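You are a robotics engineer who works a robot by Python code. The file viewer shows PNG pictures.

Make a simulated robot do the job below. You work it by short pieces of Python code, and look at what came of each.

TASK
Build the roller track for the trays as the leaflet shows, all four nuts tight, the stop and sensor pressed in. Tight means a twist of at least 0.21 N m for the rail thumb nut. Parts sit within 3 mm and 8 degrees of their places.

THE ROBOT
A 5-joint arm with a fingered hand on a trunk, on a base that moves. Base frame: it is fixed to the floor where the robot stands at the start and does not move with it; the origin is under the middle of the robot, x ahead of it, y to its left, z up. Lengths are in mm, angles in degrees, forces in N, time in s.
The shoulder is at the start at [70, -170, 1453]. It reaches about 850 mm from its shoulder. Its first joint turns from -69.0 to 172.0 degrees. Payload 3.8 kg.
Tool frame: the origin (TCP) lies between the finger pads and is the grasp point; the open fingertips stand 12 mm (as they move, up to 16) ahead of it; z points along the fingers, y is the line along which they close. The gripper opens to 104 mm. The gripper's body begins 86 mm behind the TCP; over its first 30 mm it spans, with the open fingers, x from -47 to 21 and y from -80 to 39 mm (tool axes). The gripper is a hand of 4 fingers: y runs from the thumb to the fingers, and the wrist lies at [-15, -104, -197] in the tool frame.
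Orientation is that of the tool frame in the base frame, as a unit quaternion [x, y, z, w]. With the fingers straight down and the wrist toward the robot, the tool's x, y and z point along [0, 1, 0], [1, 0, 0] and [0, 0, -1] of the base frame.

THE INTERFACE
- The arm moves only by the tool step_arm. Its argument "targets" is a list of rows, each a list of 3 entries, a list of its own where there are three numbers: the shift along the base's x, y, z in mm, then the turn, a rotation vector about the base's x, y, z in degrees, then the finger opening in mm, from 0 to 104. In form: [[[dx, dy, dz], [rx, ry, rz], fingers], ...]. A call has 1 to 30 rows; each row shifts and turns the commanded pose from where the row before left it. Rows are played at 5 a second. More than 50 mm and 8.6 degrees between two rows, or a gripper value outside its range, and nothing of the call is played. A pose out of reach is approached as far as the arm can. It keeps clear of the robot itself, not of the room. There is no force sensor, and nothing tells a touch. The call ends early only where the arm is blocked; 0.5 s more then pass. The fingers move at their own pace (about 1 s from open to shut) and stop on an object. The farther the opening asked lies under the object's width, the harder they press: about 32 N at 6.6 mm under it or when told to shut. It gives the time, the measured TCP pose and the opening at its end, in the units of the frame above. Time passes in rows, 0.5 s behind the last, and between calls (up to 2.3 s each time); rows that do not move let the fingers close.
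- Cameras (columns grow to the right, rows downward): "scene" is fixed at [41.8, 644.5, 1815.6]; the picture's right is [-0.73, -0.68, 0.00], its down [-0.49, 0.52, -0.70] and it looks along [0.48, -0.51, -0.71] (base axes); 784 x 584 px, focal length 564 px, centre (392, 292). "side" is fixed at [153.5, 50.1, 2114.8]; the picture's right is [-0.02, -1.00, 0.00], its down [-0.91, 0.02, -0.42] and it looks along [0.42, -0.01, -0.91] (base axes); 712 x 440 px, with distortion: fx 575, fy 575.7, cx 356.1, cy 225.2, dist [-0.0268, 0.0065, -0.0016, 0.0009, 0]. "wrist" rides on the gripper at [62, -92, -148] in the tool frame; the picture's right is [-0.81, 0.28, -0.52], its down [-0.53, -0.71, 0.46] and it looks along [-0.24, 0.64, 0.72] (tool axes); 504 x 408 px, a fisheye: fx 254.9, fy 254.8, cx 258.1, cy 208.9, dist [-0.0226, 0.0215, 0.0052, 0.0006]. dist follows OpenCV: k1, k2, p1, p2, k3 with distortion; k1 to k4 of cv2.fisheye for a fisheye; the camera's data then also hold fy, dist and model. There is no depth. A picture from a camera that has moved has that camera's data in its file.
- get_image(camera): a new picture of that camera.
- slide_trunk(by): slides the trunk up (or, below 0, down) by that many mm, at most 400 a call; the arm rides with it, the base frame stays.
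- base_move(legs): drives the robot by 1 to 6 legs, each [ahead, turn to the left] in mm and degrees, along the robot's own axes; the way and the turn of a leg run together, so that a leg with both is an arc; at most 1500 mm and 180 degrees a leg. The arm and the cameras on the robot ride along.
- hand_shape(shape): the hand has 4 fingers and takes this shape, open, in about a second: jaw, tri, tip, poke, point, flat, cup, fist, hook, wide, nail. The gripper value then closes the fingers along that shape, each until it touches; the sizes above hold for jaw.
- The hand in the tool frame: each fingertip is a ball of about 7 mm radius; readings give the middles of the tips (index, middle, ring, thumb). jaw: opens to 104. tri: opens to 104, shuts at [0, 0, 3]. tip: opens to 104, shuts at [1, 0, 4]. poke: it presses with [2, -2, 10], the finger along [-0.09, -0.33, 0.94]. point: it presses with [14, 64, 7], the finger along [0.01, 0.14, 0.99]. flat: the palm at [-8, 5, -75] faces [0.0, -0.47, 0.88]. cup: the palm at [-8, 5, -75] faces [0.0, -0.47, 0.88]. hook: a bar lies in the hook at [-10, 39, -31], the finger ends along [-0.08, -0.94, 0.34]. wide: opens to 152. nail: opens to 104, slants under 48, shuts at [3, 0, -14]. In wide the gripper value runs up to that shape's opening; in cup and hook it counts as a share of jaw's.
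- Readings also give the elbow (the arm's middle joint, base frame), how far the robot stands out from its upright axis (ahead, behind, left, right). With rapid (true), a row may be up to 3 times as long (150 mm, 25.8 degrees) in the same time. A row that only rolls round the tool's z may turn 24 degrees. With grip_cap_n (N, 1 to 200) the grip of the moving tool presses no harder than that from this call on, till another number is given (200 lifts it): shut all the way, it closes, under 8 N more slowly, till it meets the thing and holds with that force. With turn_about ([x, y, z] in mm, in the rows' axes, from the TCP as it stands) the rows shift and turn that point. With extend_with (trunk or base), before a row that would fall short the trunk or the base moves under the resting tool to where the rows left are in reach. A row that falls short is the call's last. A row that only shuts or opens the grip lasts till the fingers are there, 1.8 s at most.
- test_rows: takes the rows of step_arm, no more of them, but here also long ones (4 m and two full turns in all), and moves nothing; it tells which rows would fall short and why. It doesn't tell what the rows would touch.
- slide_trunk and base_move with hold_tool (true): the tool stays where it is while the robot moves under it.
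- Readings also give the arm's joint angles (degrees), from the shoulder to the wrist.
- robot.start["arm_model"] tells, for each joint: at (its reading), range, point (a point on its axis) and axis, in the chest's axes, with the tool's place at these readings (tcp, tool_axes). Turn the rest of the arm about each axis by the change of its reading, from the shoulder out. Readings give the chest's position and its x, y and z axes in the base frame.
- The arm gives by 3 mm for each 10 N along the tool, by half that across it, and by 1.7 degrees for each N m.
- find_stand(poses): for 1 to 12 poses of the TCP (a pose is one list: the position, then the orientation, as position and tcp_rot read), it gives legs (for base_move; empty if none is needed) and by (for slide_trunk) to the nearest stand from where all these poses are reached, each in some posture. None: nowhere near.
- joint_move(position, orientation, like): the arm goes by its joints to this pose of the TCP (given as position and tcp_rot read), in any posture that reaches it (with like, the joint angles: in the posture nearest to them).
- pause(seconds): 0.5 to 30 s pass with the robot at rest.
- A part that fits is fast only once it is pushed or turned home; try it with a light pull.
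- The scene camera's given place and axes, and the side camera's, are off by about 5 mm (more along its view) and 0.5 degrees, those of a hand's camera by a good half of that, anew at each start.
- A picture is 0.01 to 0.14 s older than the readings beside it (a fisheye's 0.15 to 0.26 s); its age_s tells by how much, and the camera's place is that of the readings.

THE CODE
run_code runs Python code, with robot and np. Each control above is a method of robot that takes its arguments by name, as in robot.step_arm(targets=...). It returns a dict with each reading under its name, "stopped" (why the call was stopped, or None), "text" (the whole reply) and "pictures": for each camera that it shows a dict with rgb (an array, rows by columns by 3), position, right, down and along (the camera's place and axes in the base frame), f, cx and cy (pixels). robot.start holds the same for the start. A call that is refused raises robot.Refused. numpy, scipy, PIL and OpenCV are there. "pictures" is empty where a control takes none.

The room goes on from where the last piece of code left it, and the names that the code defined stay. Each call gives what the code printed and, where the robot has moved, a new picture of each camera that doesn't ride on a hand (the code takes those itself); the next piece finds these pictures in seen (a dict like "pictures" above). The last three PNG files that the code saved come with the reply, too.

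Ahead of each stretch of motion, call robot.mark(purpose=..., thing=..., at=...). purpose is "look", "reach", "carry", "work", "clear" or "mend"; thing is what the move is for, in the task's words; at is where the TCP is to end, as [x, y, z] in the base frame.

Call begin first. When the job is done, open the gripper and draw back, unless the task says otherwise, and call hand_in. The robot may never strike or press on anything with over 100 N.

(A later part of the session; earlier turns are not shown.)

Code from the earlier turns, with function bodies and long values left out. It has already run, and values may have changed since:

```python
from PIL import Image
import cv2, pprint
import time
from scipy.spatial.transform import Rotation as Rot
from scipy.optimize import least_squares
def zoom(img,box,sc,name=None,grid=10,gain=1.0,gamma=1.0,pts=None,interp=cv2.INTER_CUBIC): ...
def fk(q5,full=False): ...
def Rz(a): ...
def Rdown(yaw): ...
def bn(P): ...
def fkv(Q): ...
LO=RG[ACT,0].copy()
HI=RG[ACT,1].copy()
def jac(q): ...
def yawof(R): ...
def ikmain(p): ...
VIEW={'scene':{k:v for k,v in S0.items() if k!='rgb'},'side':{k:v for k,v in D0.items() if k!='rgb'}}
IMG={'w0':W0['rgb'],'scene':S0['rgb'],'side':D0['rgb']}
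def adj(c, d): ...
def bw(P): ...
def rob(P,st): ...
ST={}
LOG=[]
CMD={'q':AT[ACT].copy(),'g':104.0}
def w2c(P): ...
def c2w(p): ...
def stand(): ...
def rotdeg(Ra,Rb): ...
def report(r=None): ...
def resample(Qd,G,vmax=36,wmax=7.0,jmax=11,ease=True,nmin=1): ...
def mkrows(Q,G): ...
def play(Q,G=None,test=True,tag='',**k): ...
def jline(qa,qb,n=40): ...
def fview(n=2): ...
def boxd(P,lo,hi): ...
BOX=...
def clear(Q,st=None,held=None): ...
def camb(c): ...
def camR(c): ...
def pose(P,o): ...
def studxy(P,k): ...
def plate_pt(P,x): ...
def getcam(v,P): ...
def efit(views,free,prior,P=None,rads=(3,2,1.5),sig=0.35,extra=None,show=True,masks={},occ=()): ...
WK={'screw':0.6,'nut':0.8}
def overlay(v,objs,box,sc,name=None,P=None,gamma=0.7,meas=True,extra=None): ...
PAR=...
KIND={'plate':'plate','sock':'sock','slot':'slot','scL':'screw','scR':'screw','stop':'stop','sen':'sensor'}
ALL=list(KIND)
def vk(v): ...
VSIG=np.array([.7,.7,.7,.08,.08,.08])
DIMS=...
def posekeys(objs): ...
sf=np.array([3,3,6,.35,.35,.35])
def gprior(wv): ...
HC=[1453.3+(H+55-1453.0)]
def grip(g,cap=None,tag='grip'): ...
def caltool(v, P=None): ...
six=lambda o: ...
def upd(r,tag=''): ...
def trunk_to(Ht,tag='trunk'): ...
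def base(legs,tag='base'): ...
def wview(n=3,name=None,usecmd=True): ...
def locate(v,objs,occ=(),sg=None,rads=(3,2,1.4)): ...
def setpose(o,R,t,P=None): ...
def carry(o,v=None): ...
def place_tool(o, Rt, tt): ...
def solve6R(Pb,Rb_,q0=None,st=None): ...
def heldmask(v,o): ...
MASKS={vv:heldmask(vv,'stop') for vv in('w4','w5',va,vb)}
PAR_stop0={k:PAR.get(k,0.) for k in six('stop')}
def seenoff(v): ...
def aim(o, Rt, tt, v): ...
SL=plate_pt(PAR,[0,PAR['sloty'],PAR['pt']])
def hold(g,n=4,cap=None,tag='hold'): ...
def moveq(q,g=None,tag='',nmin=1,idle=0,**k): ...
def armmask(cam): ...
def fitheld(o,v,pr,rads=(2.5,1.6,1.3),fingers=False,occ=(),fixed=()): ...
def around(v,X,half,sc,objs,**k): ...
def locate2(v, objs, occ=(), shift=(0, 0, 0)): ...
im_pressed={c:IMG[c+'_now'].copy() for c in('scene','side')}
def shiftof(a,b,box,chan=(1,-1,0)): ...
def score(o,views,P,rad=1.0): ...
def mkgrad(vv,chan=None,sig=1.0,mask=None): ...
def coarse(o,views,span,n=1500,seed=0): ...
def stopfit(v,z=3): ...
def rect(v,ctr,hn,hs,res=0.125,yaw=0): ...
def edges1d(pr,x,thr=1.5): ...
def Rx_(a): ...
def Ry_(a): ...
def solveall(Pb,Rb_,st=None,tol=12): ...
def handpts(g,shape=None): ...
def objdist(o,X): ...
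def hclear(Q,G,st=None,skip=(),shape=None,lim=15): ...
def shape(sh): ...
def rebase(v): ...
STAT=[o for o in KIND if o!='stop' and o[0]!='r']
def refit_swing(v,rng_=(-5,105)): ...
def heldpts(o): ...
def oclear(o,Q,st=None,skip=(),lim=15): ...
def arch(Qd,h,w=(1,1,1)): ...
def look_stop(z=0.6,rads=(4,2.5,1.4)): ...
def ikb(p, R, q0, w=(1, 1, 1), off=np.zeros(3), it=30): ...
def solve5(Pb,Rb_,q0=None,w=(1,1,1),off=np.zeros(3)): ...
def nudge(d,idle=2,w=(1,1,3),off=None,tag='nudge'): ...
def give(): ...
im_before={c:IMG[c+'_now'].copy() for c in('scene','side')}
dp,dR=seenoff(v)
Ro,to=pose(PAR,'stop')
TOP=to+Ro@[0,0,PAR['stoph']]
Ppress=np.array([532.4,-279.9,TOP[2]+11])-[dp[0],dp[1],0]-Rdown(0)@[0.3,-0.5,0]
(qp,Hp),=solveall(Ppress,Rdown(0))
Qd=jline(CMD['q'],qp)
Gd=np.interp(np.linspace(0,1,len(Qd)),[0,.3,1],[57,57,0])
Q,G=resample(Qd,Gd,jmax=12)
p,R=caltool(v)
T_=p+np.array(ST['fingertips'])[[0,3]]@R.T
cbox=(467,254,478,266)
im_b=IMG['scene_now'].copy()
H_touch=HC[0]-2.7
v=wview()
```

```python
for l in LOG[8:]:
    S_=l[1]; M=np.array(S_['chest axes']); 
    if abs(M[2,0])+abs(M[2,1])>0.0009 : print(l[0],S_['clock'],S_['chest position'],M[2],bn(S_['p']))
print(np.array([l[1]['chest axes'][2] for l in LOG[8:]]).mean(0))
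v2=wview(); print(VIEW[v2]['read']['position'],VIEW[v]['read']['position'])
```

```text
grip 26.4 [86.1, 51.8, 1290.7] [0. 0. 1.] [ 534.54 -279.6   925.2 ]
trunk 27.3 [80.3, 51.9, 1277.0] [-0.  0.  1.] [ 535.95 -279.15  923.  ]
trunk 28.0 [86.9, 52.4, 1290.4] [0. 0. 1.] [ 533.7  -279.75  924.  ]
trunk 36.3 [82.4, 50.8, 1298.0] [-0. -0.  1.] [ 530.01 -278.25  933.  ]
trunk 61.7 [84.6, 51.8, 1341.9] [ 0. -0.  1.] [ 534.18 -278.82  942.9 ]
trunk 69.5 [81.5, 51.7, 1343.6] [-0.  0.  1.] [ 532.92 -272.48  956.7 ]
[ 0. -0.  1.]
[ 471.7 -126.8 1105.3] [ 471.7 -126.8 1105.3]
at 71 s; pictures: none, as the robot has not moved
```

```python
for l in LOG[8:]:
    S_=l[1]; M=np.array(S_['chest axes'])
    if abs(M[2,0])+abs(M[2,1])>0.0009 : print(l[0],S_['clock'],S_['chest position'],(M[2,:2]*1e3).round(1))
print((np.median([l[1]['chest axes'][2] for l in LOG[8:]],0)*1e3).round(1), np.median([l[1]['chest position'] for l in LOG[8:]],0))
```

```text
grip 26.4 [86.1, 51.8, 1290.7] [1.2 0.3]
trunk 27.3 [80.3, 51.9, 1277.0] [-3.7  0.1]
trunk 28.0 [86.9, 52.4, 1290.4] [1.9 0.2]
trunk 36.3 [82.4, 50.8, 1298.0] [-2.  -0.3]
trunk 61.7 [84.6, 51.8, 1341.9] [ 0.6 -0.6]
trunk 69.5 [81.5, 51.7, 1343.6] [-2.8  0.5]
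[   0.2   -0.3 1000. ] [  84.9    51.   1334.85]
at 71 s; pictures: none, as the robot has not moved
```

```python
HC[0]+=0.7
m=np.median([l[1]['chest position'] for l in LOG[8:]],0); ST['pc']=np.array([m[0],m[1],HC[0]])
robot.mark(purpose='work',thing='stop',at=bw(SL+[0,0,66]).round().tolist())
trunk_to(HC[0]+14)
print('dq',ST['q']-CMD['q']); CMD['q']=(CMD['q']+ST['q'])/2; CMD['p'],CMD['R']=fk(CMD['q'])
Pg=np.array([532.4+0.8,-280.0-1.0,937.]); qp,Hp,ok=solve6R(Pg,Rdown(0),q0=CMD['q']); print(qp,Hp,HC[0]); assert ok and HC[0]-Hp>22
moveq(qp,58,tag='open over stop',nmin=4,idle=1)
print(hclear(qp,58,np.r_[stand()[:3],Hp]))
trunk_to(Hp); assert give()<2.5
grip(0,2.5); hold(0,2)
va=wview(); fview(); im_a=IMG['scene_now'].copy(); locate(va,STAT,occ=['stop'])
trunk_to(Hp+5); print('tilt',np.array(ST['chest axes'][2][:2])*1e3)
v=wview(); fview(); locate(v,STAT,occ=['stop'])
Image.fromarray(np.hstack([zoom(IMG[vv],(190,215,300,325),4,grid=20,gamma=.6) for vv in (va,v)]+[zoom(im,(440,245,484,289),10,grid=10,gamma=.6) for im in (im_a,IMG['scene_now'])])).save('a.png')
print('moved px',shiftof(im_a,IMG['scene_now'],(456,250,468,260)))
```

```text
t 71.7 stand [  92.8    34.59    7.67 1357.6 ] tcp(b) [ 532.94 -278.38  967.6 ] yaw(b) -0.2 grip 0.2 | read-cmd [-2.15 -5.02 -2.15] [-0.08  0.3   0.19] dq [ 0.4 -1.5 -0.4  0.6 -1.4]
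dq [ 0.4 -1.5 -0.4  0.6 -1.4]
[-54.76 108.09 122.15 -36.99 114.29] 1328.9295136625979 1357.598178420897
t 73.3 stand [  92.8    34.59    7.67 1357.6 ] tcp(b) [ 533.18 -281.99  964.  ] yaw(b) -0.1 grip 55.8 | read-cmd [-0.02 -0.99 -1.67] [0.13 0.34 0.09] dq [ 0.06 -0.49 -0.35  0.49 -0.29]
{'stop': 3.4, 'stFR': 7.0, 'stNR': 10.7}
t 74.3 stand [  92.8    34.59    7.67 1328.93] tcp(b) [ 531.34 -283.68  935.7 ] yaw(b) -0.1 grip 57.7 | read-cmd [-1.86 -2.68 -1.3 ] [0.13 0.34 0.09] dq [ 0.06 -0.49 -0.35  0.49 -0.29]
t 75.8 stand [  92.8    34.59    7.67 1328.93] tcp(b) [ 531.74 -284.26  935.4 ] yaw(b) -0.1 grip 45.5 | read-cmd [-1.46 -3.26 -1.6 ] [-0.03  0.32  0.09] dq [ 0.06 -0.59 -0.35  0.49 -0.39]
tips [[0.0, 27.6, 4.7], [-8.9, -3.6, -52.6], [-24.8, -6.7, -59.1], [0.7, -32.8, 3.2]]
t 76.3 stand [  92.8    34.59    7.67 1328.93] tcp(b) [ 531.74 -284.26  935.4 ] yaw(b) -0.1 grip 45.7 | read-cmd [-1.46 -3.26 -1.6 ] [0.13 0.34 0.09] dq [ 0.06 -0.59 -0.35  0.49 -0.29]
tips [[0.0, 27.6, 4.7], [-8.9, -3.6, -52.6], [-25.1, -5.9, -60.3], [0.7, -32.8, 3.2]]
w36 n {'plate': 32, 'slot': 40, 'scR': 10, 'stFR': 26, 'stNR': 23, 'sp2': 50, 'n2': 40, 'sp3': 50, 'n3': 41, 'sp4': 50, 'y1': 66, 'y2': 83, 'g1': 65} 
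   seen tcp [ 533.35 -280.98  935.7 ] seen-cmd [ 0.15  0.02 -1.3 ] [ 0.33  0.15 -0.13] sd [0.11 0.16 0.16 0.03 0.02 0.01]
t 76.9 stand [  92.8    34.59    7.67 1333.93] tcp(b) [ 532.53 -283.29  939.2 ] yaw(b) -0.1 grip 45.4 | read-cmd [-0.67 -2.29 -2.8 ] [0.22 0.26 0.09] dq [ 0.06 -0.59 -0.35  0.59 -0.39]
tilt [ 0.8 -0.3]
w37 n {'plate': 32, 'slot': 42, 'scR': 10, 'stFR': 23, 'stNR': 20, 'sp2': 50, 'n2': 39, 'sp3': 50, 'n3': 41, 'sp4': 50, 'y1': 66, 'y2': 83, 'g1': 67} 
   seen tcp [ 533.05 -280.78  937.66] seen-cmd [-0.15  0.22 -4.34] [ 0.31  0.23 -0.13] sd [0.12 0.16 0.17 0.03 0.02 0.01]
moved px [-0.11 -0.23]
at 77 s; pictures: scene, side, a.png
```

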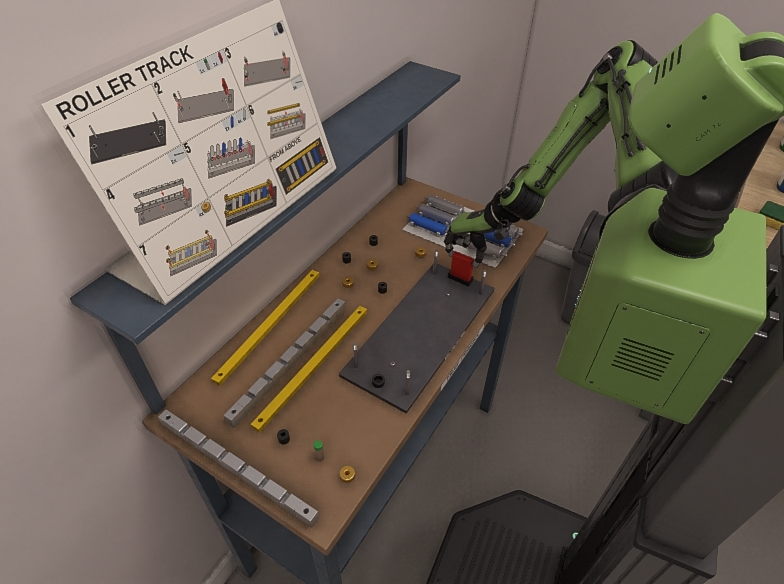

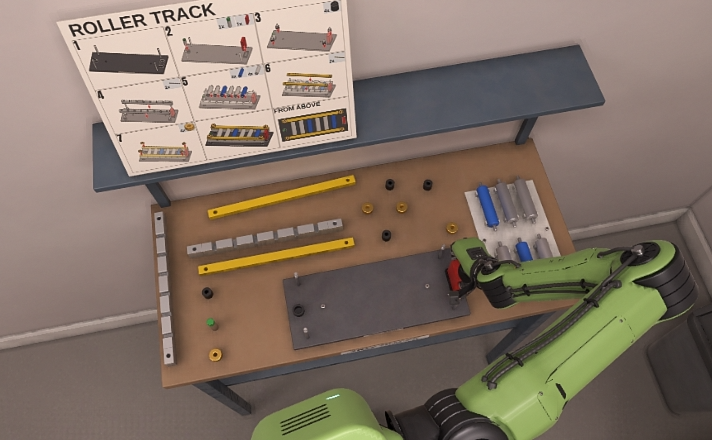

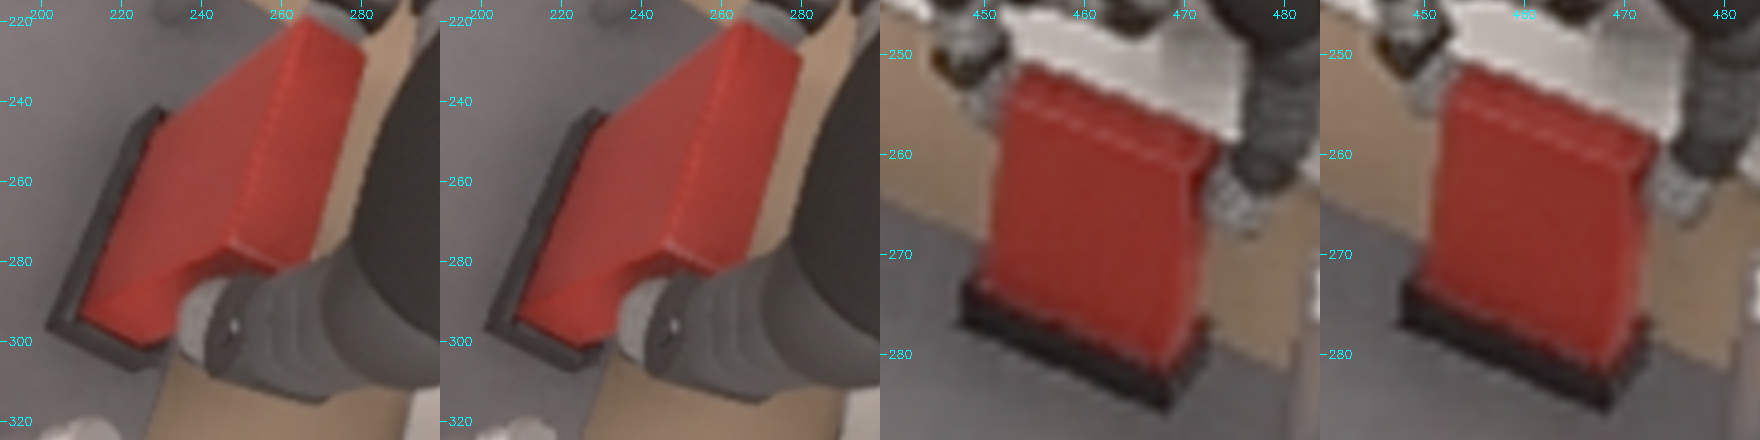

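```python
r=robot.pause(seconds=0.5); upd(r,'settle'); report(r); print('tilt',np.array(ST['chest axes'][2][:2])*1e3)
v=wview(); fview(4); locate(v,STAT,occ=['stop'])
def edge_v(im,x0,x1,y0,y1):
    # mean row of the red top edge
    f=im[y0:y1,x0:x1]; red=np.clip((f[...,0]-f[...,1]-8)/50,0,1); return y1-red.sum(0).mean()
for nm,im in [('first press',im_pressed['scene']),('released',im_before['scene']),('before press',im_b),('pinched',im_a),('pulled',IMG['scene_now'])]: print(nm,round(edge_v(im,466,471,250,266),2),round(edge_v(im,456,466,246,264),2))
Image.fromarray(np.hstack([zoom(IMG[vv],(190,215,300,325),4,grid=20,gamma=.6) for vv in (va,v)]+[zoom(im,(440,245,484,289),10,grid=10,gamma=.6) for im in (im_a,IMG['scene_now'])])).save('a.png')
```

```text
t 77.5 stand [  92.8    34.59    7.67 1333.93] tcp(b) [ 532.58 -283.61  939.2 ] yaw(b) -0.1 grip 45.4 | read-cmd [-0.62 -2.61 -2.8 ] [0.13 0.34 0.09] dq [ 0.06 -0.79 -0.35  0.59 -0.49]
tilt [ 0.5 -0.2]
w38 n {'plate': 32, 'slot': 40, 'scR': 10, 'stFR': 26, 'stNR': 23, 'sp2': 50, 'n2': 36, 'sp3': 48, 'n3': 42, 'sp4': 49, 'y1': 66, 'y2': 85, 'g1': 65} 
   seen tcp [ 533.04 -281.12  939.99] seen-cmd [-0.16 -0.12 -2.01] [ 0.34  0.21 -0.1 ] sd [0.12 0.16 0.17 0.03 0.02 0.01]
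first press 256.1 262.9
released 255.24 252.08
before press 255.94 254.22
pinched 255.94 253.0
pulled 255.78 252.79
at 77 s; pictures: scene, side, a.png
```

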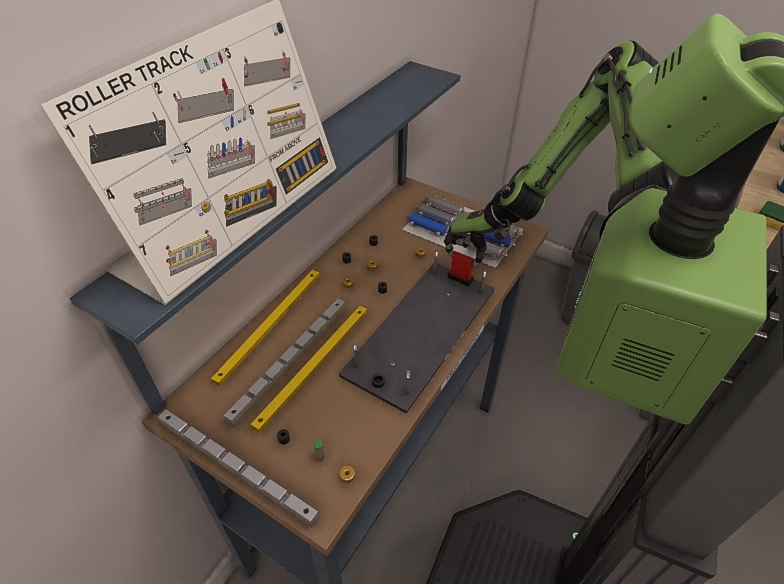

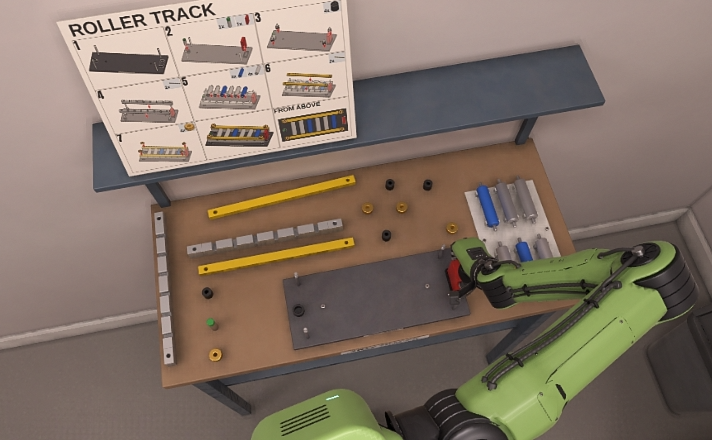

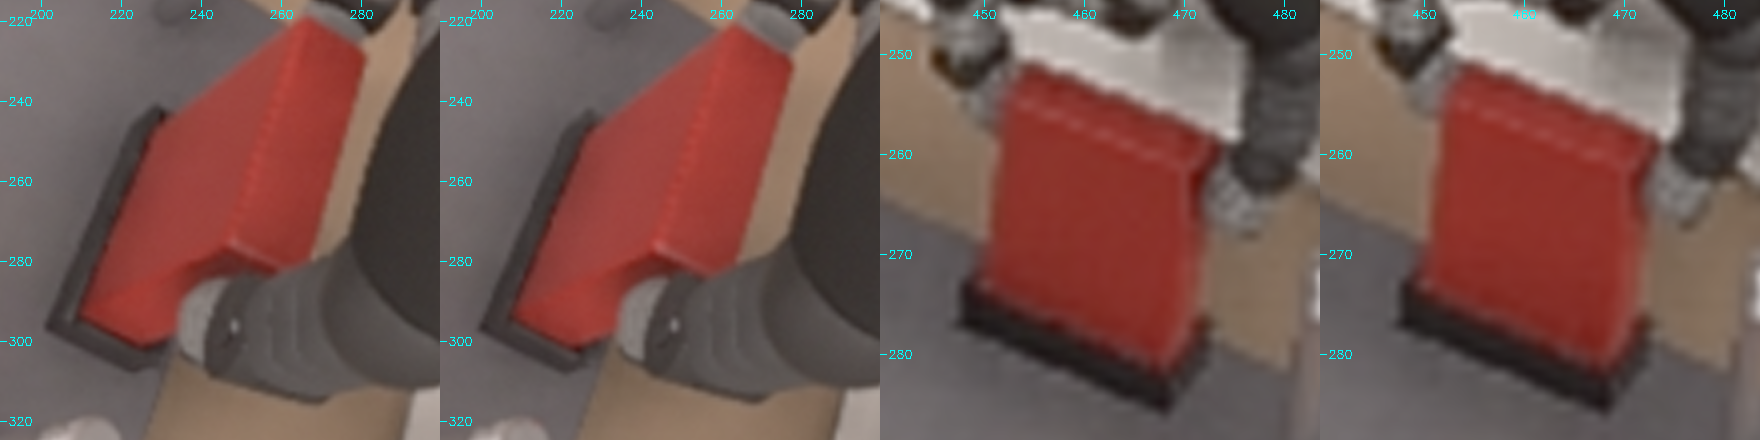

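```python
def handeye(views):
    D=[]
    for v in views:
        rd=VIEW[v].get('read',VIEW[v]); c=getcam(v,PAR); D.append((camb(rd),c,VIEW[v].get('ST')))
    def f(x,full=False):
        r=[]; Rg=Rot.from_rotvec(np.radians(x[9:12])).as_matrix(); c0=np.array([540,-100,880.])
        for rd,c,S_ in D:
            pr=adj(rd,x[:6]); pos=Rg@(c['position']-c0)+c0+x[6:9]
            r.append(np.r_[(pos-pr['position'])/0.8,rotdeg(Rg@camR(c).T,camR(pr).T)/0.09])
        r=np.array(r)
        if full: return r
        return np.r_[r.ravel(),x[:6]/(sf*.6)]
    o=least_squares(f,np.r_[[PAR[k] for k in vk('wrist')],np.zeros(6)],loss='soft_l1',f_scale=2); sd=np.sqrt(np.diag(np.linalg.inv(o.jac.T@o.jac)))
    print('mount',o.x[:6],sd[:6],'\nscene shift',o.x[6:],sd[6:],'\nres rms',(f(o.x,True)**2).mean(0)**.5*np.r_[[.8]*3,[.09]*3]); return o.x
vs=['w0','w1','w2','w3','w4','w5','w6','w7','w10','w11','w17','w19','w21','w22','w23','w24','w26','w27','w28','w30','w31','w32','w33','w36','w38']
x=handeye(vs)
```

```text
mount [-2.68 -0.05 -1.92 -0.38  0.06 -0.06] [0.56 0.47 0.62 0.04 0.04 0.04] 
scene shift [-1.31 -0.69  1.09 -0.08  0.02 -0.09] [0.3  0.3  0.89 0.03 0.03 0.05] 
res rms [0.81 0.98 1.12 0.07 0.09 0.07]
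at 77 s; pictures: none, as the robot has not moved
```

```python
def use_read(v):
    c=VIEW[v]
    if 'read' not in c: return
    fit=adj(c,np.array([PAR.get(k,0.) for k in vk(v)])); rd=c['read']
    c['position']=np.array(rd['position']); c['right'],c['down'],c['along']=camR(rd); R=camR(c)
    d=np.r_[R@(fit['position']-c['position']),np.degrees(Rot.from_matrix(R@camR(fit).T).as_rotvec())]
    PAR.update(zip(vk(v),d))
def redmask(v):
    f=IMG[v]; m=(f[...,0]>1.9*f[...,1])&(f[...,0]>60); return cv2.dilate(m.astype(np.uint8),np.ones((9,9),np.uint8))>0
WV=['w0','w1','w2','w3','w4','w5','w6','w7','w11','w19','w21','w22','w23','w26','w27','w30','w32','w33','w38']
for v in WV:
    if 'read' in VIEW[v]: use_read(v); MASKS[v]=redmask(v)
keep={k:PAR[k] for k in six('stop')}; PAR.update(PAR_stop0)
GV={v:(ALL if v in('scene','side','w0','w1','w2','w3') else [o for o in STAT if o!='slot' or v in('w6','w7','w21','w22')]) for v in ['scene','side']+WV}
D2=[k for k in DIMS if k not in('slotL','slotW','slotl','slotw','sloth','sloty')]
free=vk('scene')+vk('side')+vk('wrist')+sum([vk(v) for v in WV],[])+['pl.x','pl.y','pl.yaw']+D2+posekeys(ALL)
WK['slot']=0.3; VS0=VSIG.copy(); VSIG=np.array([.9,.9,.9,.08,.08,.08]); t=time.time()
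efit(GV,free,gprior(WV),rads=(1.6,1.3),show=1,masks=MASKS); VSIG=VS0; print(time.time()-t,[round(PAR[k],2) for k in vk('wrist')])
PAR_stop0={k:PAR.get(k,0.) for k in six('stop')}; SL=plate_pt(PAR,[0,PAR['sloty'],PAR['pt']]); setpose('stop',Rz(PAR['pl.yaw']),SL+[0,0,1])
import pickle; pickle.dump(PAR,open('par1.pkl','wb'))
```

```text
fit n=11731 med|r|=0.16 wrist.0=-2.89(0.57) wrist.1=0.00(0.51) wrist.2=-1.33(0.70) wrist.3=-0.34(0.04) wrist.4=0.08(0.03) wrist.5=-0.02(0.04) pl.x=531.03(0.31) pl.y=-100.37(0.32) pl.yaw=-0.06(0.06) zb=861.94(0.94) pt=9.99(0.09) sw=123.80(0.10) sl=330.13(0.24) sr=3.77(0.01) sh=72.91(0.11) pw=164.14(0.15) py0=-199.85(0.16) py1=200.21(0.16) socky=175.68(0.14) sockR=12.77(0.03) sockr=8.64(0.05) sockh=13.81(0.11) scLy=120.19(0.15) scRy=-119.91(0.13) scr=4.43(0.05) sch=4.53(0.15) stopl=48.67(0.12) stopw=14.73(0.10) stoph=73.47(0.17) senr=7.74(0.05) senh=48.69(0.13) spr=10.68(0.02) sph=18.35(0.05) sphr=3.83(0.04) nutr=12.76(0.04) nuth=14.08(0.08) nuthr=4.23(0.06) yL=363.98(0.30) yW=20.39(0.06) yH=12.70(0.05) yhr=4.28(0.05) gL=364.09(0.31) gW=20.60(0.07) gH=27.10(0.06) ghr=4.04(0.06) stop.x=535.15(0.42) stop.y=148.18(0.40) stop.yaw=14.64(0.18) sen.x=534.86(0.50) sen.y=263.92(0.46) sp1.x=614.34(0.53) sp1.y=271.19(0.50) n1.x=470.48(0.50) n1.y=267.74(0.45) sp2.x=672.54(0.37) sp2.y=-157.66(0.40) n2.x=753.13(0.42) n2.y=-128.87(0.46) sp3.x=804.17(0.44) sp3.y=-196.36(0.49) n3.x=738.71(0.42) n3.y=-210.14(0.45) sp4.x=784.53(0.45) sp4.y=-287.21(0.49) n4.x=661.74(0.40) n4.y=-314.81(0.41) y1.x=672.60(0.43) y1.y=103.29(0.45) y1.yaw=0.09(0.06) y2.x=824.52(0.49) y2.y=67.74(0.54) y2.yaw=3.96(0.06) g1.x=719.79(0.46) g1.y=121.36(0.49) g1.yaw=-0.17(0.06) g2.x=649.83(0.61) g2.y=363.00(0.56) g2.yaw=89.95(0.06)
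40.74722337722778 [-2.89, 0.0, -1.33, -0.34, 0.08, -0.02]
at 77 s; pictures: none, as the robot has not moved
```

```python
def cond(q):
    p,R,Jp,Jr=jac(q); J=np.vstack([Jp,5*R[:,:2].T@Jr]); Ji=np.linalg.inv(J)
    return np.linalg.norm(Ji[:,:3],2), (Jr@Ji[:,:3])[2]   # deg per mm ; yaw per mm
def evalpts(st,Ps):
    for nm,P_ in Ps.items():
        pr=rob(P_,st)-[0,0,st[3]]; q,ok=ikmain(pr)
        print('   %-8s'%nm,pr.round(),q.round(),ok,'yaw %.0f'%(yawof(fk(q)[1])+st[2]),('%.2f deg/mm'%cond(q)[0],cond(q)[1].round(2),clear(q,st)) if ok else '')
zb=PAR['zb']; STUD={k:plate_pt(PAR,studxy(PAR,k)+[0,0,PAR['pt']+PAR['sh']]) for k in('FL','NL','FR','NR')}; SOCK=plate_pt(PAR,[0,PAR['socky'],PAR['pt']]); print(STUD,SOCK)
xy=lambda o,z:np.array([PAR[o+'.x'],PAR[o+'.y'],z])
c=stand()
for h,Hh in ((31,1400),):
    print(h,Hh); evalpts((c[0],c[1],h,Hh),{'sen':xy('sen',900),'senUp':xy('sen',970),'sock':SOCK+[0,0,40],'sp1':xy('sp1',875),'NLtop':STUD['NL']+[0,0,25],'NLbot':STUD['NL']-[0,0,60],'FLtop':STUD['FL']+[0,0,25],'FLbot':STUD['FL']-[0,0,60],'sp2':xy('sp2',875),'sp3':xy('sp3',875)})
for h,Hh in ((5,1380),(0,1380)):
    print(h,Hh); evalpts((c[0],c[1],h,Hh),{'FLtop':STUD['FL']+[0,0,25],'FLbot':STUD['FL']-[0,0,60],'NRtop':STUD['NR']+[0,0,25],'NRbot':STUD['NR']-[0,0,60],'FRtop':STUD['FR']+[0,0,25],'sp2':xy('sp2',875),'sp3':xy('sp3',875),'sp4':xy('sp4',875)})
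```

```text
{'FL': array([593.1 ,  64.62, 944.84]), 'NL': array([469.31,  64.76, 944.84]), 'FR': array([ 592.75, -265.51,  944.84]), 'NR': array([ 468.95, -265.37,  944.84])} [531.22  75.3  871.93]
31 1400
   sen      [ 497.  -31. -500.] [  4. -15.  97. -66. -25.] True yaw 53 ('0.34 deg/mm', array([-0.02,  0.18,  0.05]), {'bench': 62})
   senUp    [ 497.  -31. -430.] [  7. -17. 107. -81. -28.] True yaw 56 ('0.32 deg/mm', array([-0.04,  0.21,  0.05]), {})
   sock     [ 397. -191. -488.] [-15.   6. 120. -68.  10.] True yaw 24 ('0.34 deg/mm', array([-0.  ,  0.18, -0.02]), {'bench': 73})
   sp1      [ 569.  -66. -525.] [ 15.  -9.  78. -57. -14.] True yaw 45 ('0.41 deg/mm', array([-0.02,  0.15,  0.02]), {'bench': 37})
   NLtop    [ 338. -168. -430.] [-23.   3. 138. -78.   5.] True yaw 28 ('0.44 deg/mm', array([-0.01,  0.2 , -0.01]), {})
   NLbot    [ 338. -168. -515.] [-26.   3. 122. -59.   4.] True yaw 29 ('0.35 deg/mm', array([-0.01,  0.15, -0.01]), {'bench': 46})
   FLtop    [ 444. -232. -430.] [ -4.  13. 121. -82.  21.] True yaw 15 ('0.34 deg/mm', array([ 0.01,  0.22, -0.04]), {})
   FLbot    [ 444. -232. -515.] [ -8.  11. 107. -64.  18.] True yaw 18 ('0.33 deg/mm', array([-0.  ,  0.17, -0.03]), {'bench': 46})
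   sp2      [ 398. -463. -525.] [ -8.  36.  93. -72.  74.] True yaw -34 ('0.54 deg/mm', array([ 0.12,  0.35, -0.28]), {'bench': 36})
   sp3      [ 491. -564. -525.] [ 19.  35.  55. -59.  64.] True yaw -40 ('0.66 deg/mm', array([ 0.21,  0.11, -0.17]), {'shelf': 48, 'wall': 34, 'bench': 36, 'leaf': 85})
5 1380
   FLtop    [ 501.  -14. -410.] [  9. -19. 108. -85. -32.] True yaw 35 ('0.33 deg/mm', array([-0.05,  0.22,  0.06]), {})
   FLbot    [ 501.  -14. -495.] [  5. -17.  96. -67. -28.] True yaw 30 ('0.35 deg/mm', array([-0.03,  0.18,  0.05]), {'bench': 46})
   NRtop    [ 349. -332. -410.] [-19.  35. 133. -93.  65.] True yaw -42 ('0.53 deg/mm', array([ 0.03,  0.39, -0.21]), {})
   NRbot    [ 349. -332. -495.] [-25.  32. 119. -66.  53.] True yaw -27 ('0.44 deg/mm', array([-0.07,  0.23, -0.13]), {'bench': 46})
   FRtop    [ 472. -343. -410.] [  3.  26. 113. -89.  47.] True yaw -37 ('0.37 deg/mm', array([ 0.08,  0.25, -0.1 ]), {})
   sp2      [ 561. -242. -505.] [ 12.   9.  86. -63.  15.] True yaw -9 ('0.38 deg/mm', array([ 0.02,  0.16, -0.02]), {'bench': 36})
   sp3      [ 689. -292. -505.] [ 42.  10.  38. -44.  13.] True yaw -12 ('0.99 deg/mm', array([ 0.05,  0.12, -0.03]), {'shelf': 51, 'wall': 23, 'bench': 36})
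   sp4      [ 661. -381. -505.] [ 39.  17.  40. -45.  23.] True yaw -25 ('0.94 deg/mm', array([ 0.08,  0.11, -0.05]), {'shelf': 55, 'wall': 47, 'bench': 36})
0 1380
   FLtop    [ 500.   30. -410.] [ 11. -24. 103. -86. -41.] False yaw 39 
   FLbot    [ 500.   30. -495.] [  7. -21.  92. -68. -36.] True yaw 33 ('0.37 deg/mm', array([-0.04,  0.19,  0.07]), {'bench': 46})
   NRtop    [ 376. -300. -410.] [-15.  28. 132. -89.  50.] True yaw -36 ('0.45 deg/mm', array([ 0.02,  0.3 , -0.13]), {})
   NRbot    [ 376. -300. -495.] [-20.  25. 118. -67.  41.] True yaw -26 ('0.39 deg/mm', array([-0.03,  0.2 , -0.09]), {'bench': 46})
   FRtop    [ 500. -300. -410.] [  7.  20. 111. -86.  34.] True yaw -31 ('0.34 deg/mm', array([ 0.05,  0.22, -0.06]), {})
   sp2      [ 580. -192. -505.] [ 16.   4.  82. -61.   6.] True yaw -6 ('0.39 deg/mm', array([ 0.01,  0.16, -0.01]), {'bench': 36})
   sp3      [ 711. -231. -505.] [ 49.   6.  25. -37.   6.] True yaw -9 ('1.83 deg/mm', array([ 0.04,  0.12, -0.02]), {'shelf': 51, 'wall': 22, 'bench': 36})
   sp4      [ 692. -322. -505.] [ 45.  12.  30. -40.  15.] True yaw -21 ('1.38 deg/mm', array([ 0.08,  0.11, -0.04]), {'shelf': 56, 'wall': 45, 'bench': 36})
at 77 s; pictures: none, as the robot has not moved
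```

```python
robot.mark(purpose='clear',thing='stop',at=bw(SL+[0,0,135]).round().tolist())
grip(58,10)
trunk_to(1400)
v=wview(); locate(v,STAT,occ=['stop']); print('dq',ST['q']-CMD['q'])
def resync(v,wq=0.5):
    # commanded pose from the seen pose and the joint readings
    p,R=caltool(v); q,ep,er=solve5(p,R); q=q*(1-wq)+wq*(ST['q']-[.1,.05,.15,-.05,.1]); print('resync',q-CMD['q']); CMD['q']=q; CMD['p'],CMD['R']=fk(q)
resync(v)
robot.mark(purpose='reach',thing='sensor',at=bw(xy('sen',900.5)).round().tolist())
shape('tri')
base([[0,31-stand()[2]]])
def qmain(Pb):
    q,ok=ikmain(w2c(bw(Pb))); assert ok,(Pb,q); return q
q1=qmain(xy('sen',975)); Qd=jline(CMD['q'],q1,60); Gd=np.interp(np.linspace(0,1,60),[0,.8,1],[104,38,38])
print([bn(c2w(x)).round() for x in fkv(Qd)[0][::8]],hclear(Qd,Gd,lim=40),clear(Qd))
```

```text
t 78.8 stand [  92.8    34.59    7.67 1333.93] tcp(b) [ 532.67 -283.62  940.1 ] yaw(b) -0.1 grip 60.3 | read-cmd [-0.53 -2.62 -1.9 ] [-0.03  0.32  0.09] dq [ 0.16 -0.69 -0.35  0.59 -0.49]
tips [[0.5, 36.2, 4.0], [-9.2, -3.4, -46.6], [-24.3, -7.5, -56.0], [0.0, -36.7, 2.2]]
t 80.1 stand [  92.8    34.59    7.67 1400.  ] tcp(b) [ 531.77 -283.56 1006.  ] yaw(b) -0.1 grip 60.3 | read-cmd [-1.43 -2.56 -2.07] [0.22 0.26 0.09] dq [-0.04 -0.69 -0.35  0.59 -0.39]
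w39 n {'plate': 37, 'slot': 23, 'scL': 8, 'scR': 10, 'stFL': 20, 'stFR': 24, 'stNR': 22, 'sp2': 50, 'n2': 44, 'sp3': 51, 'n3': 43, 'sp4': 50, 'n4': 35, 'y1': 77, 'y2': 110, 'g1': 83} 
   seen tcp [ 531.15 -282.17 1008.25] seen-cmd [-2.05 -1.17  0.18] [ 0.3   0.13 -0.1 ] sd [0.18 0.2  0.19 0.03 0.03 0.01]
dq [-0.04 -0.69 -0.35  0.59 -0.39]
resync [ 0.27 -1.32 -0.03  0.03 -1.12]
tri 100.5 [[8.9, 57.8, 3.1], [-8.2, 55.0, 4.4], [-25.4, -7.0, -55.3], [0.5, -58.7, 2.4]]
t 82.8 stand [  93.45   34.78   30.94 1400.  ] tcp(b) [ 622.23  -84.05 1007.1 ] yaw(b) 23.2 grip 102.0 | read-cmd [ 0.58 -0.38  0.43] [ 0.37  0.04 -0.15] dq [-0.41  1.13 -0.31  0.46  1.03]
[array([ 622.,  -84., 1007.]), array([ 652., -124., 1010.]), array([ 659., -151.,  995.]), array([ 649., -149.,  964.]), array([ 629., -108.,  929.]), array([605., -27., 904.]), array([579.,  85., 907.]), array([549., 215., 948.])] {'plate': 15.8, 'sock': 16.2, 'sen': 35.3, 'stFL': -3.8, 'y1': 29.1, 'bench': 25.7} {'shelf': 75, 'bench': 62}
at 83 s; pictures: scene, side
```

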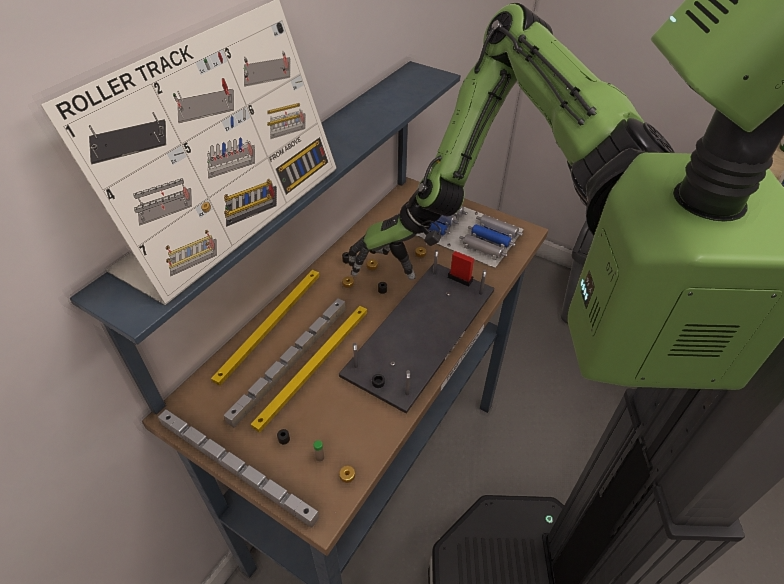

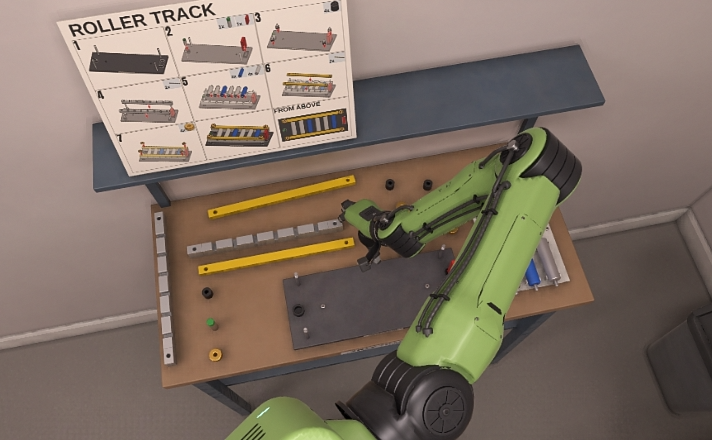

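```python
src=r'''
from scipy.interpolate import BSpline
def plan(qa,qb,zmin=958,K=4,n=48,g=50,held=None,st=None,init=None,wq=0.6,ends=0.12):
    # smooth joint path; hand (and held part) kept above zmin except near the ends
    st=stand() if st is None else np.array(st,float); m=K+2; kn=np.r_[[0]*3,np.linspace(0,1,m-2),[1]*3]; t=np.linspace(0,1,n)
    B=BSpline.design_matrix(t,kn,3).toarray(); gre=np.array([kn[i+1:i+4].mean() for i in range(m)])
    HP,HR=handpts(g); HP,HR=HP[::4],HR[::4]
    if held: L=heldpts(held); L=L[::max(1,len(L)//24)]; HP=np.vstack([HP,L]); HR=np.r_[HR,np.zeros(len(L))]
    Rs=Rz(st[2]); o=np.array([st[0],st[1],st[3]])
    def low(Q):
        p,R,E,W=fkv(Q); return (p[:,None,2]+np.einsum('nj,kj->nk',R[:,2],HP)-HR).min(1)+st[3],p,R,E,W
    za,zb_=low(np.array([qa,qb]))[0]; lim=np.minimum(zmin,np.minimum(za+np.clip(t/ends,0,1)*max(0,zmin-za),zb_+np.clip((1-t)/ends,0,1)*max(0,zmin-zb_)))-0.01
    def path(x): return B@np.vstack([qa,x.reshape(K,5),qb])
    def f(x):
        Q=path(x); z,p,R,E,W=low(Q); dR=(R[1:]-R[:-1]).reshape(n-1,9)
        r=[np.diff(p,axis=0).ravel(),dR.ravel()*190,np.diff(Q,axis=0).ravel()*wq*3,np.diff(Q,2,axis=0).ravel()*12,np.maximum(0,lim-z)*6,np.maximum(0,LO+3-Q).ravel()*30,np.maximum(0,Q-HI+3).ravel()*30]
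        for X,rad in((E,60),(W,55),((E+W)/2,55),(p,40)):
            Xb=X@Rs.T+o
            r.append(np.maximum(0,rad+30-np.min([boxd(Xb,*BOX[k]) for k in('shelf','leaf0','leaf2','leaf4')],0))*3)
        return np.concatenate(r)
    x0=(np.array(qa)+np.outer(gre[1:-1],np.array(qb)-qa)) if init is None else np.array(init)
    return path(least_squares(f,x0.ravel(),max_nfev=60).x)
def show_path(Qd,k=7): print([bn(c2w(x)).round().astype(int).tolist() for x in fkv(Qd)[0][np.linspace(0,len(Qd)-1,k).astype(int)]])
def follow(Qd,G=None,idle=0,tag='',vmax=40,wmax=7.5,jmax=11,**k):
    G=np.full(len(Qd),CMD['g']) if G is None else np.broadcast_to(np.array(G,float),(len(Qd),))
    Q,Gp=resample(Qd,G,vmax=vmax,wmax=wmax,jmax=jmax)
    if idle: Q=np.vstack([Q]+[Q[-1:]]*idle); Gp=np.r_[Gp,[Gp[-1]]*idle]
    return play(Q,Gp,tag=tag,**k)
def ramp(n,a,b,t0=0,t1=1): return np.interp(np.linspace(0,1,n),[0,t0,t1,1],[a,a,b,b])
'''
exec(src); open('lib4.py','w').write(src)
q1=qmain(xy('sen',960)); Qd=plan(CMD['q'],q1,zmin=965); Gd=ramp(len(Qd),104,36,0,.7); show_path(Qd,9)
hc=hclear(Qd,Gd,lim=40); print(hc,clear(Qd),Qd[::8].round())
assert min(hc.values())>12
follow(Qd,Gd,idle=1,tag='over sensor')
v=wview(); fview(); STAT=[o for o in KIND if o not in('stop','sen') and o[0]!='r']; locate(v,STAT,occ=['stop','sen'])
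efit({v:['sen']},['sen.x','sen.y'],{'sen.x':1,'sen.y':1},show=2)
overlay(v,['sen','sp1','n1','sock','stNL','stFL'],(60,150,360,400),4,'a.png',meas=False)
```

```text
[[622, -84, 1007], [601, -79, 1010], [582, -55, 1006], [569, -18, 999], [561, 30, 991], [555, 86, 984], [551, 147, 980], [546, 207, 974], [535, 264, 960]]
{'stFL': 39.3} {'shelf': 87} [[-54. 107. 122. -37. 113.]
 [-42.  75. 129. -44.  80.]
 [-32.  45. 133. -51.  47.]
 [-22.  20. 132. -60.  18.]
 [-12.   1. 127. -68.  -4.]
 [ -2. -10. 118. -75. -19.]]
TEST: would fall short: row 14, 15, 16 (row 14: the arm would meet the robot's body; short by 24.0 mm and 4.0 degrees; no clear posture reaches the last pose from here; it does with the base -100.0 mm ahead and 0.0 to the left and the trunk moved by -150.0; with extend_with the robot looks for a place from which the rows are in reach)
fingertips at the last pose, as now bent (base frame): [[494.0, 416.0
Traceback (most recent call last):
  File "code72", line 36, in <module>
    follow(Qd,Gd,idle=1,tag='over sensor')
    ~~~~~~^^^^^^^^^^^^^^^^^^^^^^^^^^^^^^^^
  File "code18", line 47, in play
    if not tx.startswith('every row'): print('TEST:',tx[:400]); raise RuntimeError('short')
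                                                                ^^^^^^^^^^^^^^^^^^^^^^^^^^^
RuntimeError: short
at 83 s; pictures: scene, side
```

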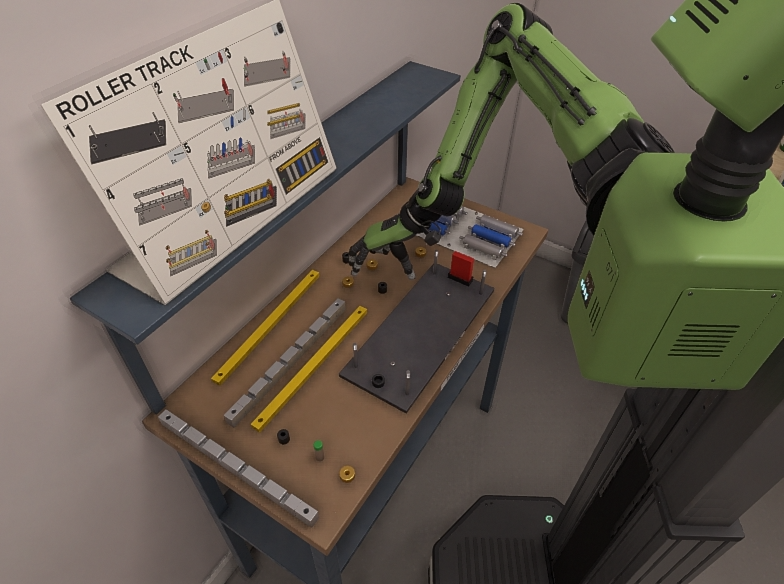

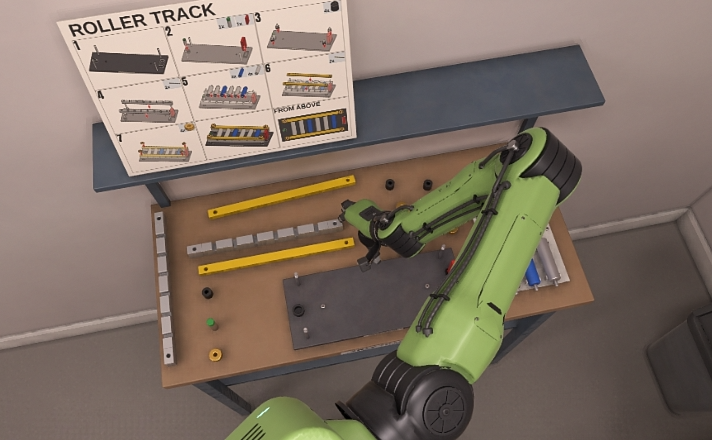

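```python
def dry(Qd):
    Q,_=resample(Qd,None,vmax=90,wmax=16,jmax=22,ease=False); Q=Q[:30]
    return robot.test_rows(targets=mkrows(Q,np.full(len(Q),CMD['g'])))['text'].split('\n')[0],Q
import re
for q1_,q4_ in ((-15,120),(0,105),(15,85),(30,60),(45,35)):
    qa=np.array([q1_,10,q4_,37-q1_-q4_,15.]); Qa=plan(CMD['q'],qa,zmin=0)
    Q,_=resample(Qa,None,vmax=90,wmax=16,jmax=22,ease=False); n0=len(Q)
    q2s=np.arange(-2,-23,-2.); Q=np.vstack([Q,[[q1_,x,q4_,37-q1_-q4_,1.6*x] for x in q2s]])
    tx=robot.test_rows(targets=mkrows(Q,np.full(len(Q),104.)))['text']; m=re.search(r'row (\d+)',tx.split('\n')[0])
    print(q1_,n0,'first short J2',q2s[int(m.group(1))-1-n0] if m and not tx.startswith('every') else None,tx[:110])
```

```text
-15 5 first short J2 -14.0 would fall short: row 1, 2, 3, 4, 5, 6, 7, 8, 9, 10, 11, 12, 13, 14, 15, 16 (row 1: the arm can't take that po
0 5 first short J2 -14.0 would fall short: row 1, 2, 3, 4, 5, 6, 7, 8, 9, 10, 11, 12, 13, 14, 15, 16 (row 1: the arm can't take that po
15 6 first short J2 -12.0 would fall short: row 1, 2, 3, 4, 5, 6, 7, 8, 9, 10, 11, 12, 13, 14, 15, 16, 17 (row 1: the arm can't take tha
30 6 first short J2 -12.0 would fall short: row 1, 2, 3, 4, 5, 6, 7, 8, 9, 10, 11, 12, 13, 14, 15, 16, 17 (row 1: the arm can't take tha
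45 7 first short J2 -10.0 would fall short: row 1, 2, 3, 4, 5, 6, 7, 8, 9, 10, 11, 12, 13, 14, 15, 16, 17, 18 (row 1: the arm can't take
at 83 s; pictures: scene, side
```

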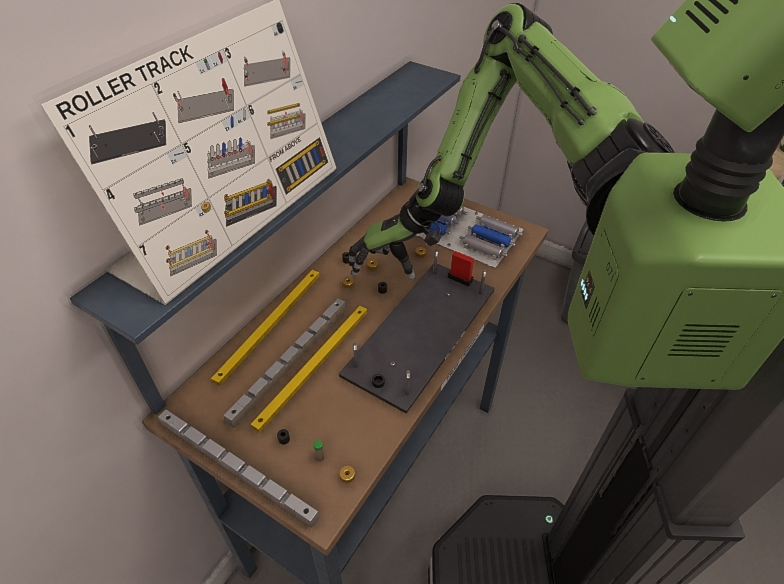

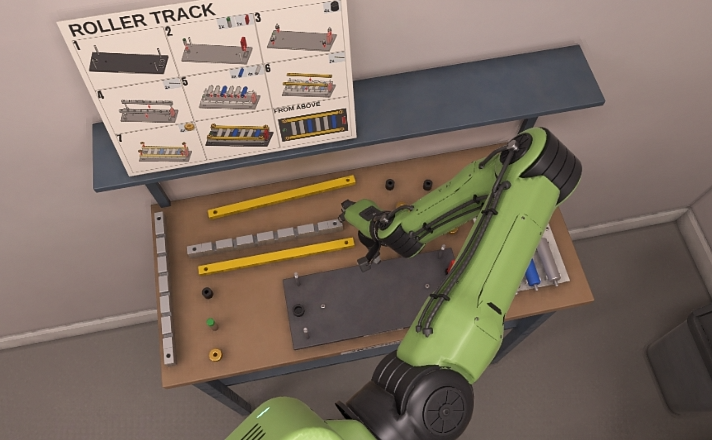

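```python
for q1_,q4_ in ((-15,120),(0,105),(15,85),(30,60),(45,35)):
    qa=np.array([q1_,4,q4_,37-q1_-q4_,6.]); Qa=plan(CMD['q'],qa,zmin=0)
    Q,_=resample(Qa,None,vmax=45,wmax=8,jmax=12,ease=False); n0=len(Q)
    q2s=np.arange(-2,-23,-2.); Q=np.vstack([Q,[[q1_,x,q4_,37-q1_-q4_,1.6*x] for x in q2s]])[:30]
    tx=robot.test_rows(targets=mkrows(Q,np.full(len(Q),104.)))['text']; m=re.search(r'row (\d+)',tx.split('\n')[0])
    print(q1_,n0,'first short J2',q2s[int(m.group(1))-1-n0] if m and not tx.startswith('every') else None,tx[:130])
```

```text
-15 10 first short J2 -12.0 would fall short: row 16, 17, 18, 19, 20, 21 (row 16: the arm would meet the robot's body; short by 12.0 mm and 2.0 degrees; no cl
0 10 first short J2 -10.0 would fall short: row 4, 5, 6, 7, 8, 9, 10, 11, 12, 13, 14, 15, 17, 19, 20 (row 4: the arm can't take that pose from this posture;
15 11 first short J2 -8.0 would fall short: row 4, 5, 6, 7, 8, 9, 10, 11, 12, 13, 14, 15, 16, 17, 18, 19, 20, 21, 22 (row 4: the arm can't take that pose fr
30 12 first short J2 -4.0 would fall short: row 3, 4, 5, 6, 7, 8, 9, 10, 11, 12, 13, 14, 15, 16, 17, 18, 19, 20, 21, 22, 23 (row 3: the arm can't take that 
Traceback (most recent call last):
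  File "code74", line 7, in <module>
    print(q1_,n0,'first short J2',q2s[int(m.group(1))-1-n0] if m and not tx.startswith('every') else None,tx[:130])
                                  ~~~^^^^^^^^^^^^^^^^^^^^^^
IndexError: index -12 is out of bounds for axis 0 with size 11
at 83 s; pictures: scene, side
```

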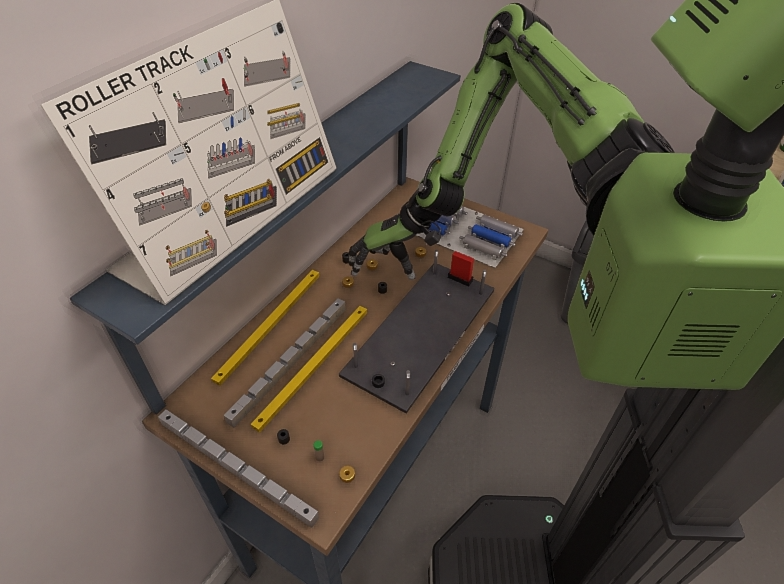

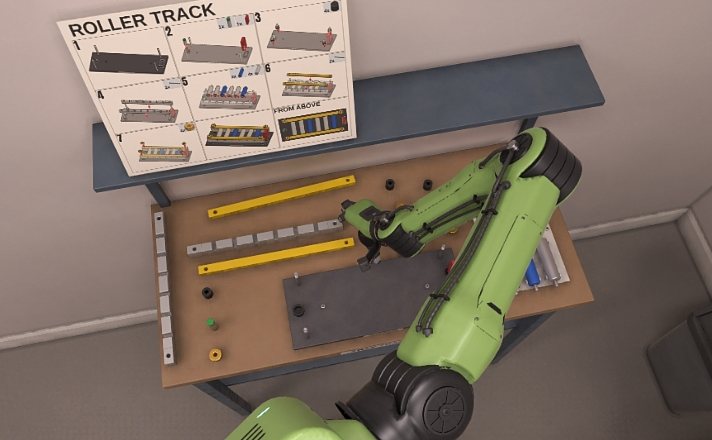

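```python
def probe(n=8):
    key='fingertips at the last pose, as now bent (base frame)'; out=[]
    for rv in ([0,0,0],[180,0,0],[0,180,0],[0,0,180]):
        T=[]
        for i in range(n):
            d=(i+.5)/n-.5; r=robot.test_rows(targets=[[[d,d,d],rv,CMD['g']]]); T.append(np.array(r[key])-d)
        out.append(np.mean(T,0))
    out=np.array(out); p=out.mean((0,1)); return p,out[0]-p
t=time.time(); p,T=probe(); print(time.time()-t,p,'mine',c2w(CMD['p']),'read',ST['p']); Rw=ST['Rc']@CMD['R']; print(T@Rw,ST['fingertips'])
```

```text
18.16800284385681 [ 626.44   32.72 1007.06] mine [ 626.46   31.57 1006.67] read [ 627.1   31.3 1007.1]
[[  8.11  58.92   3.37]
 [ -7.84  58.96   4.47]
 [-25.15  -6.51 -55.  ]
 [ -0.06 -58.98   1.64]] [[7.8, 59.0, 3.4], [-8.9, 59.9, 4.1], [-25.4, -7.0, -55.3], [0.5, -58.7, 2.4]]
at 83 s; pictures: scene, side
```

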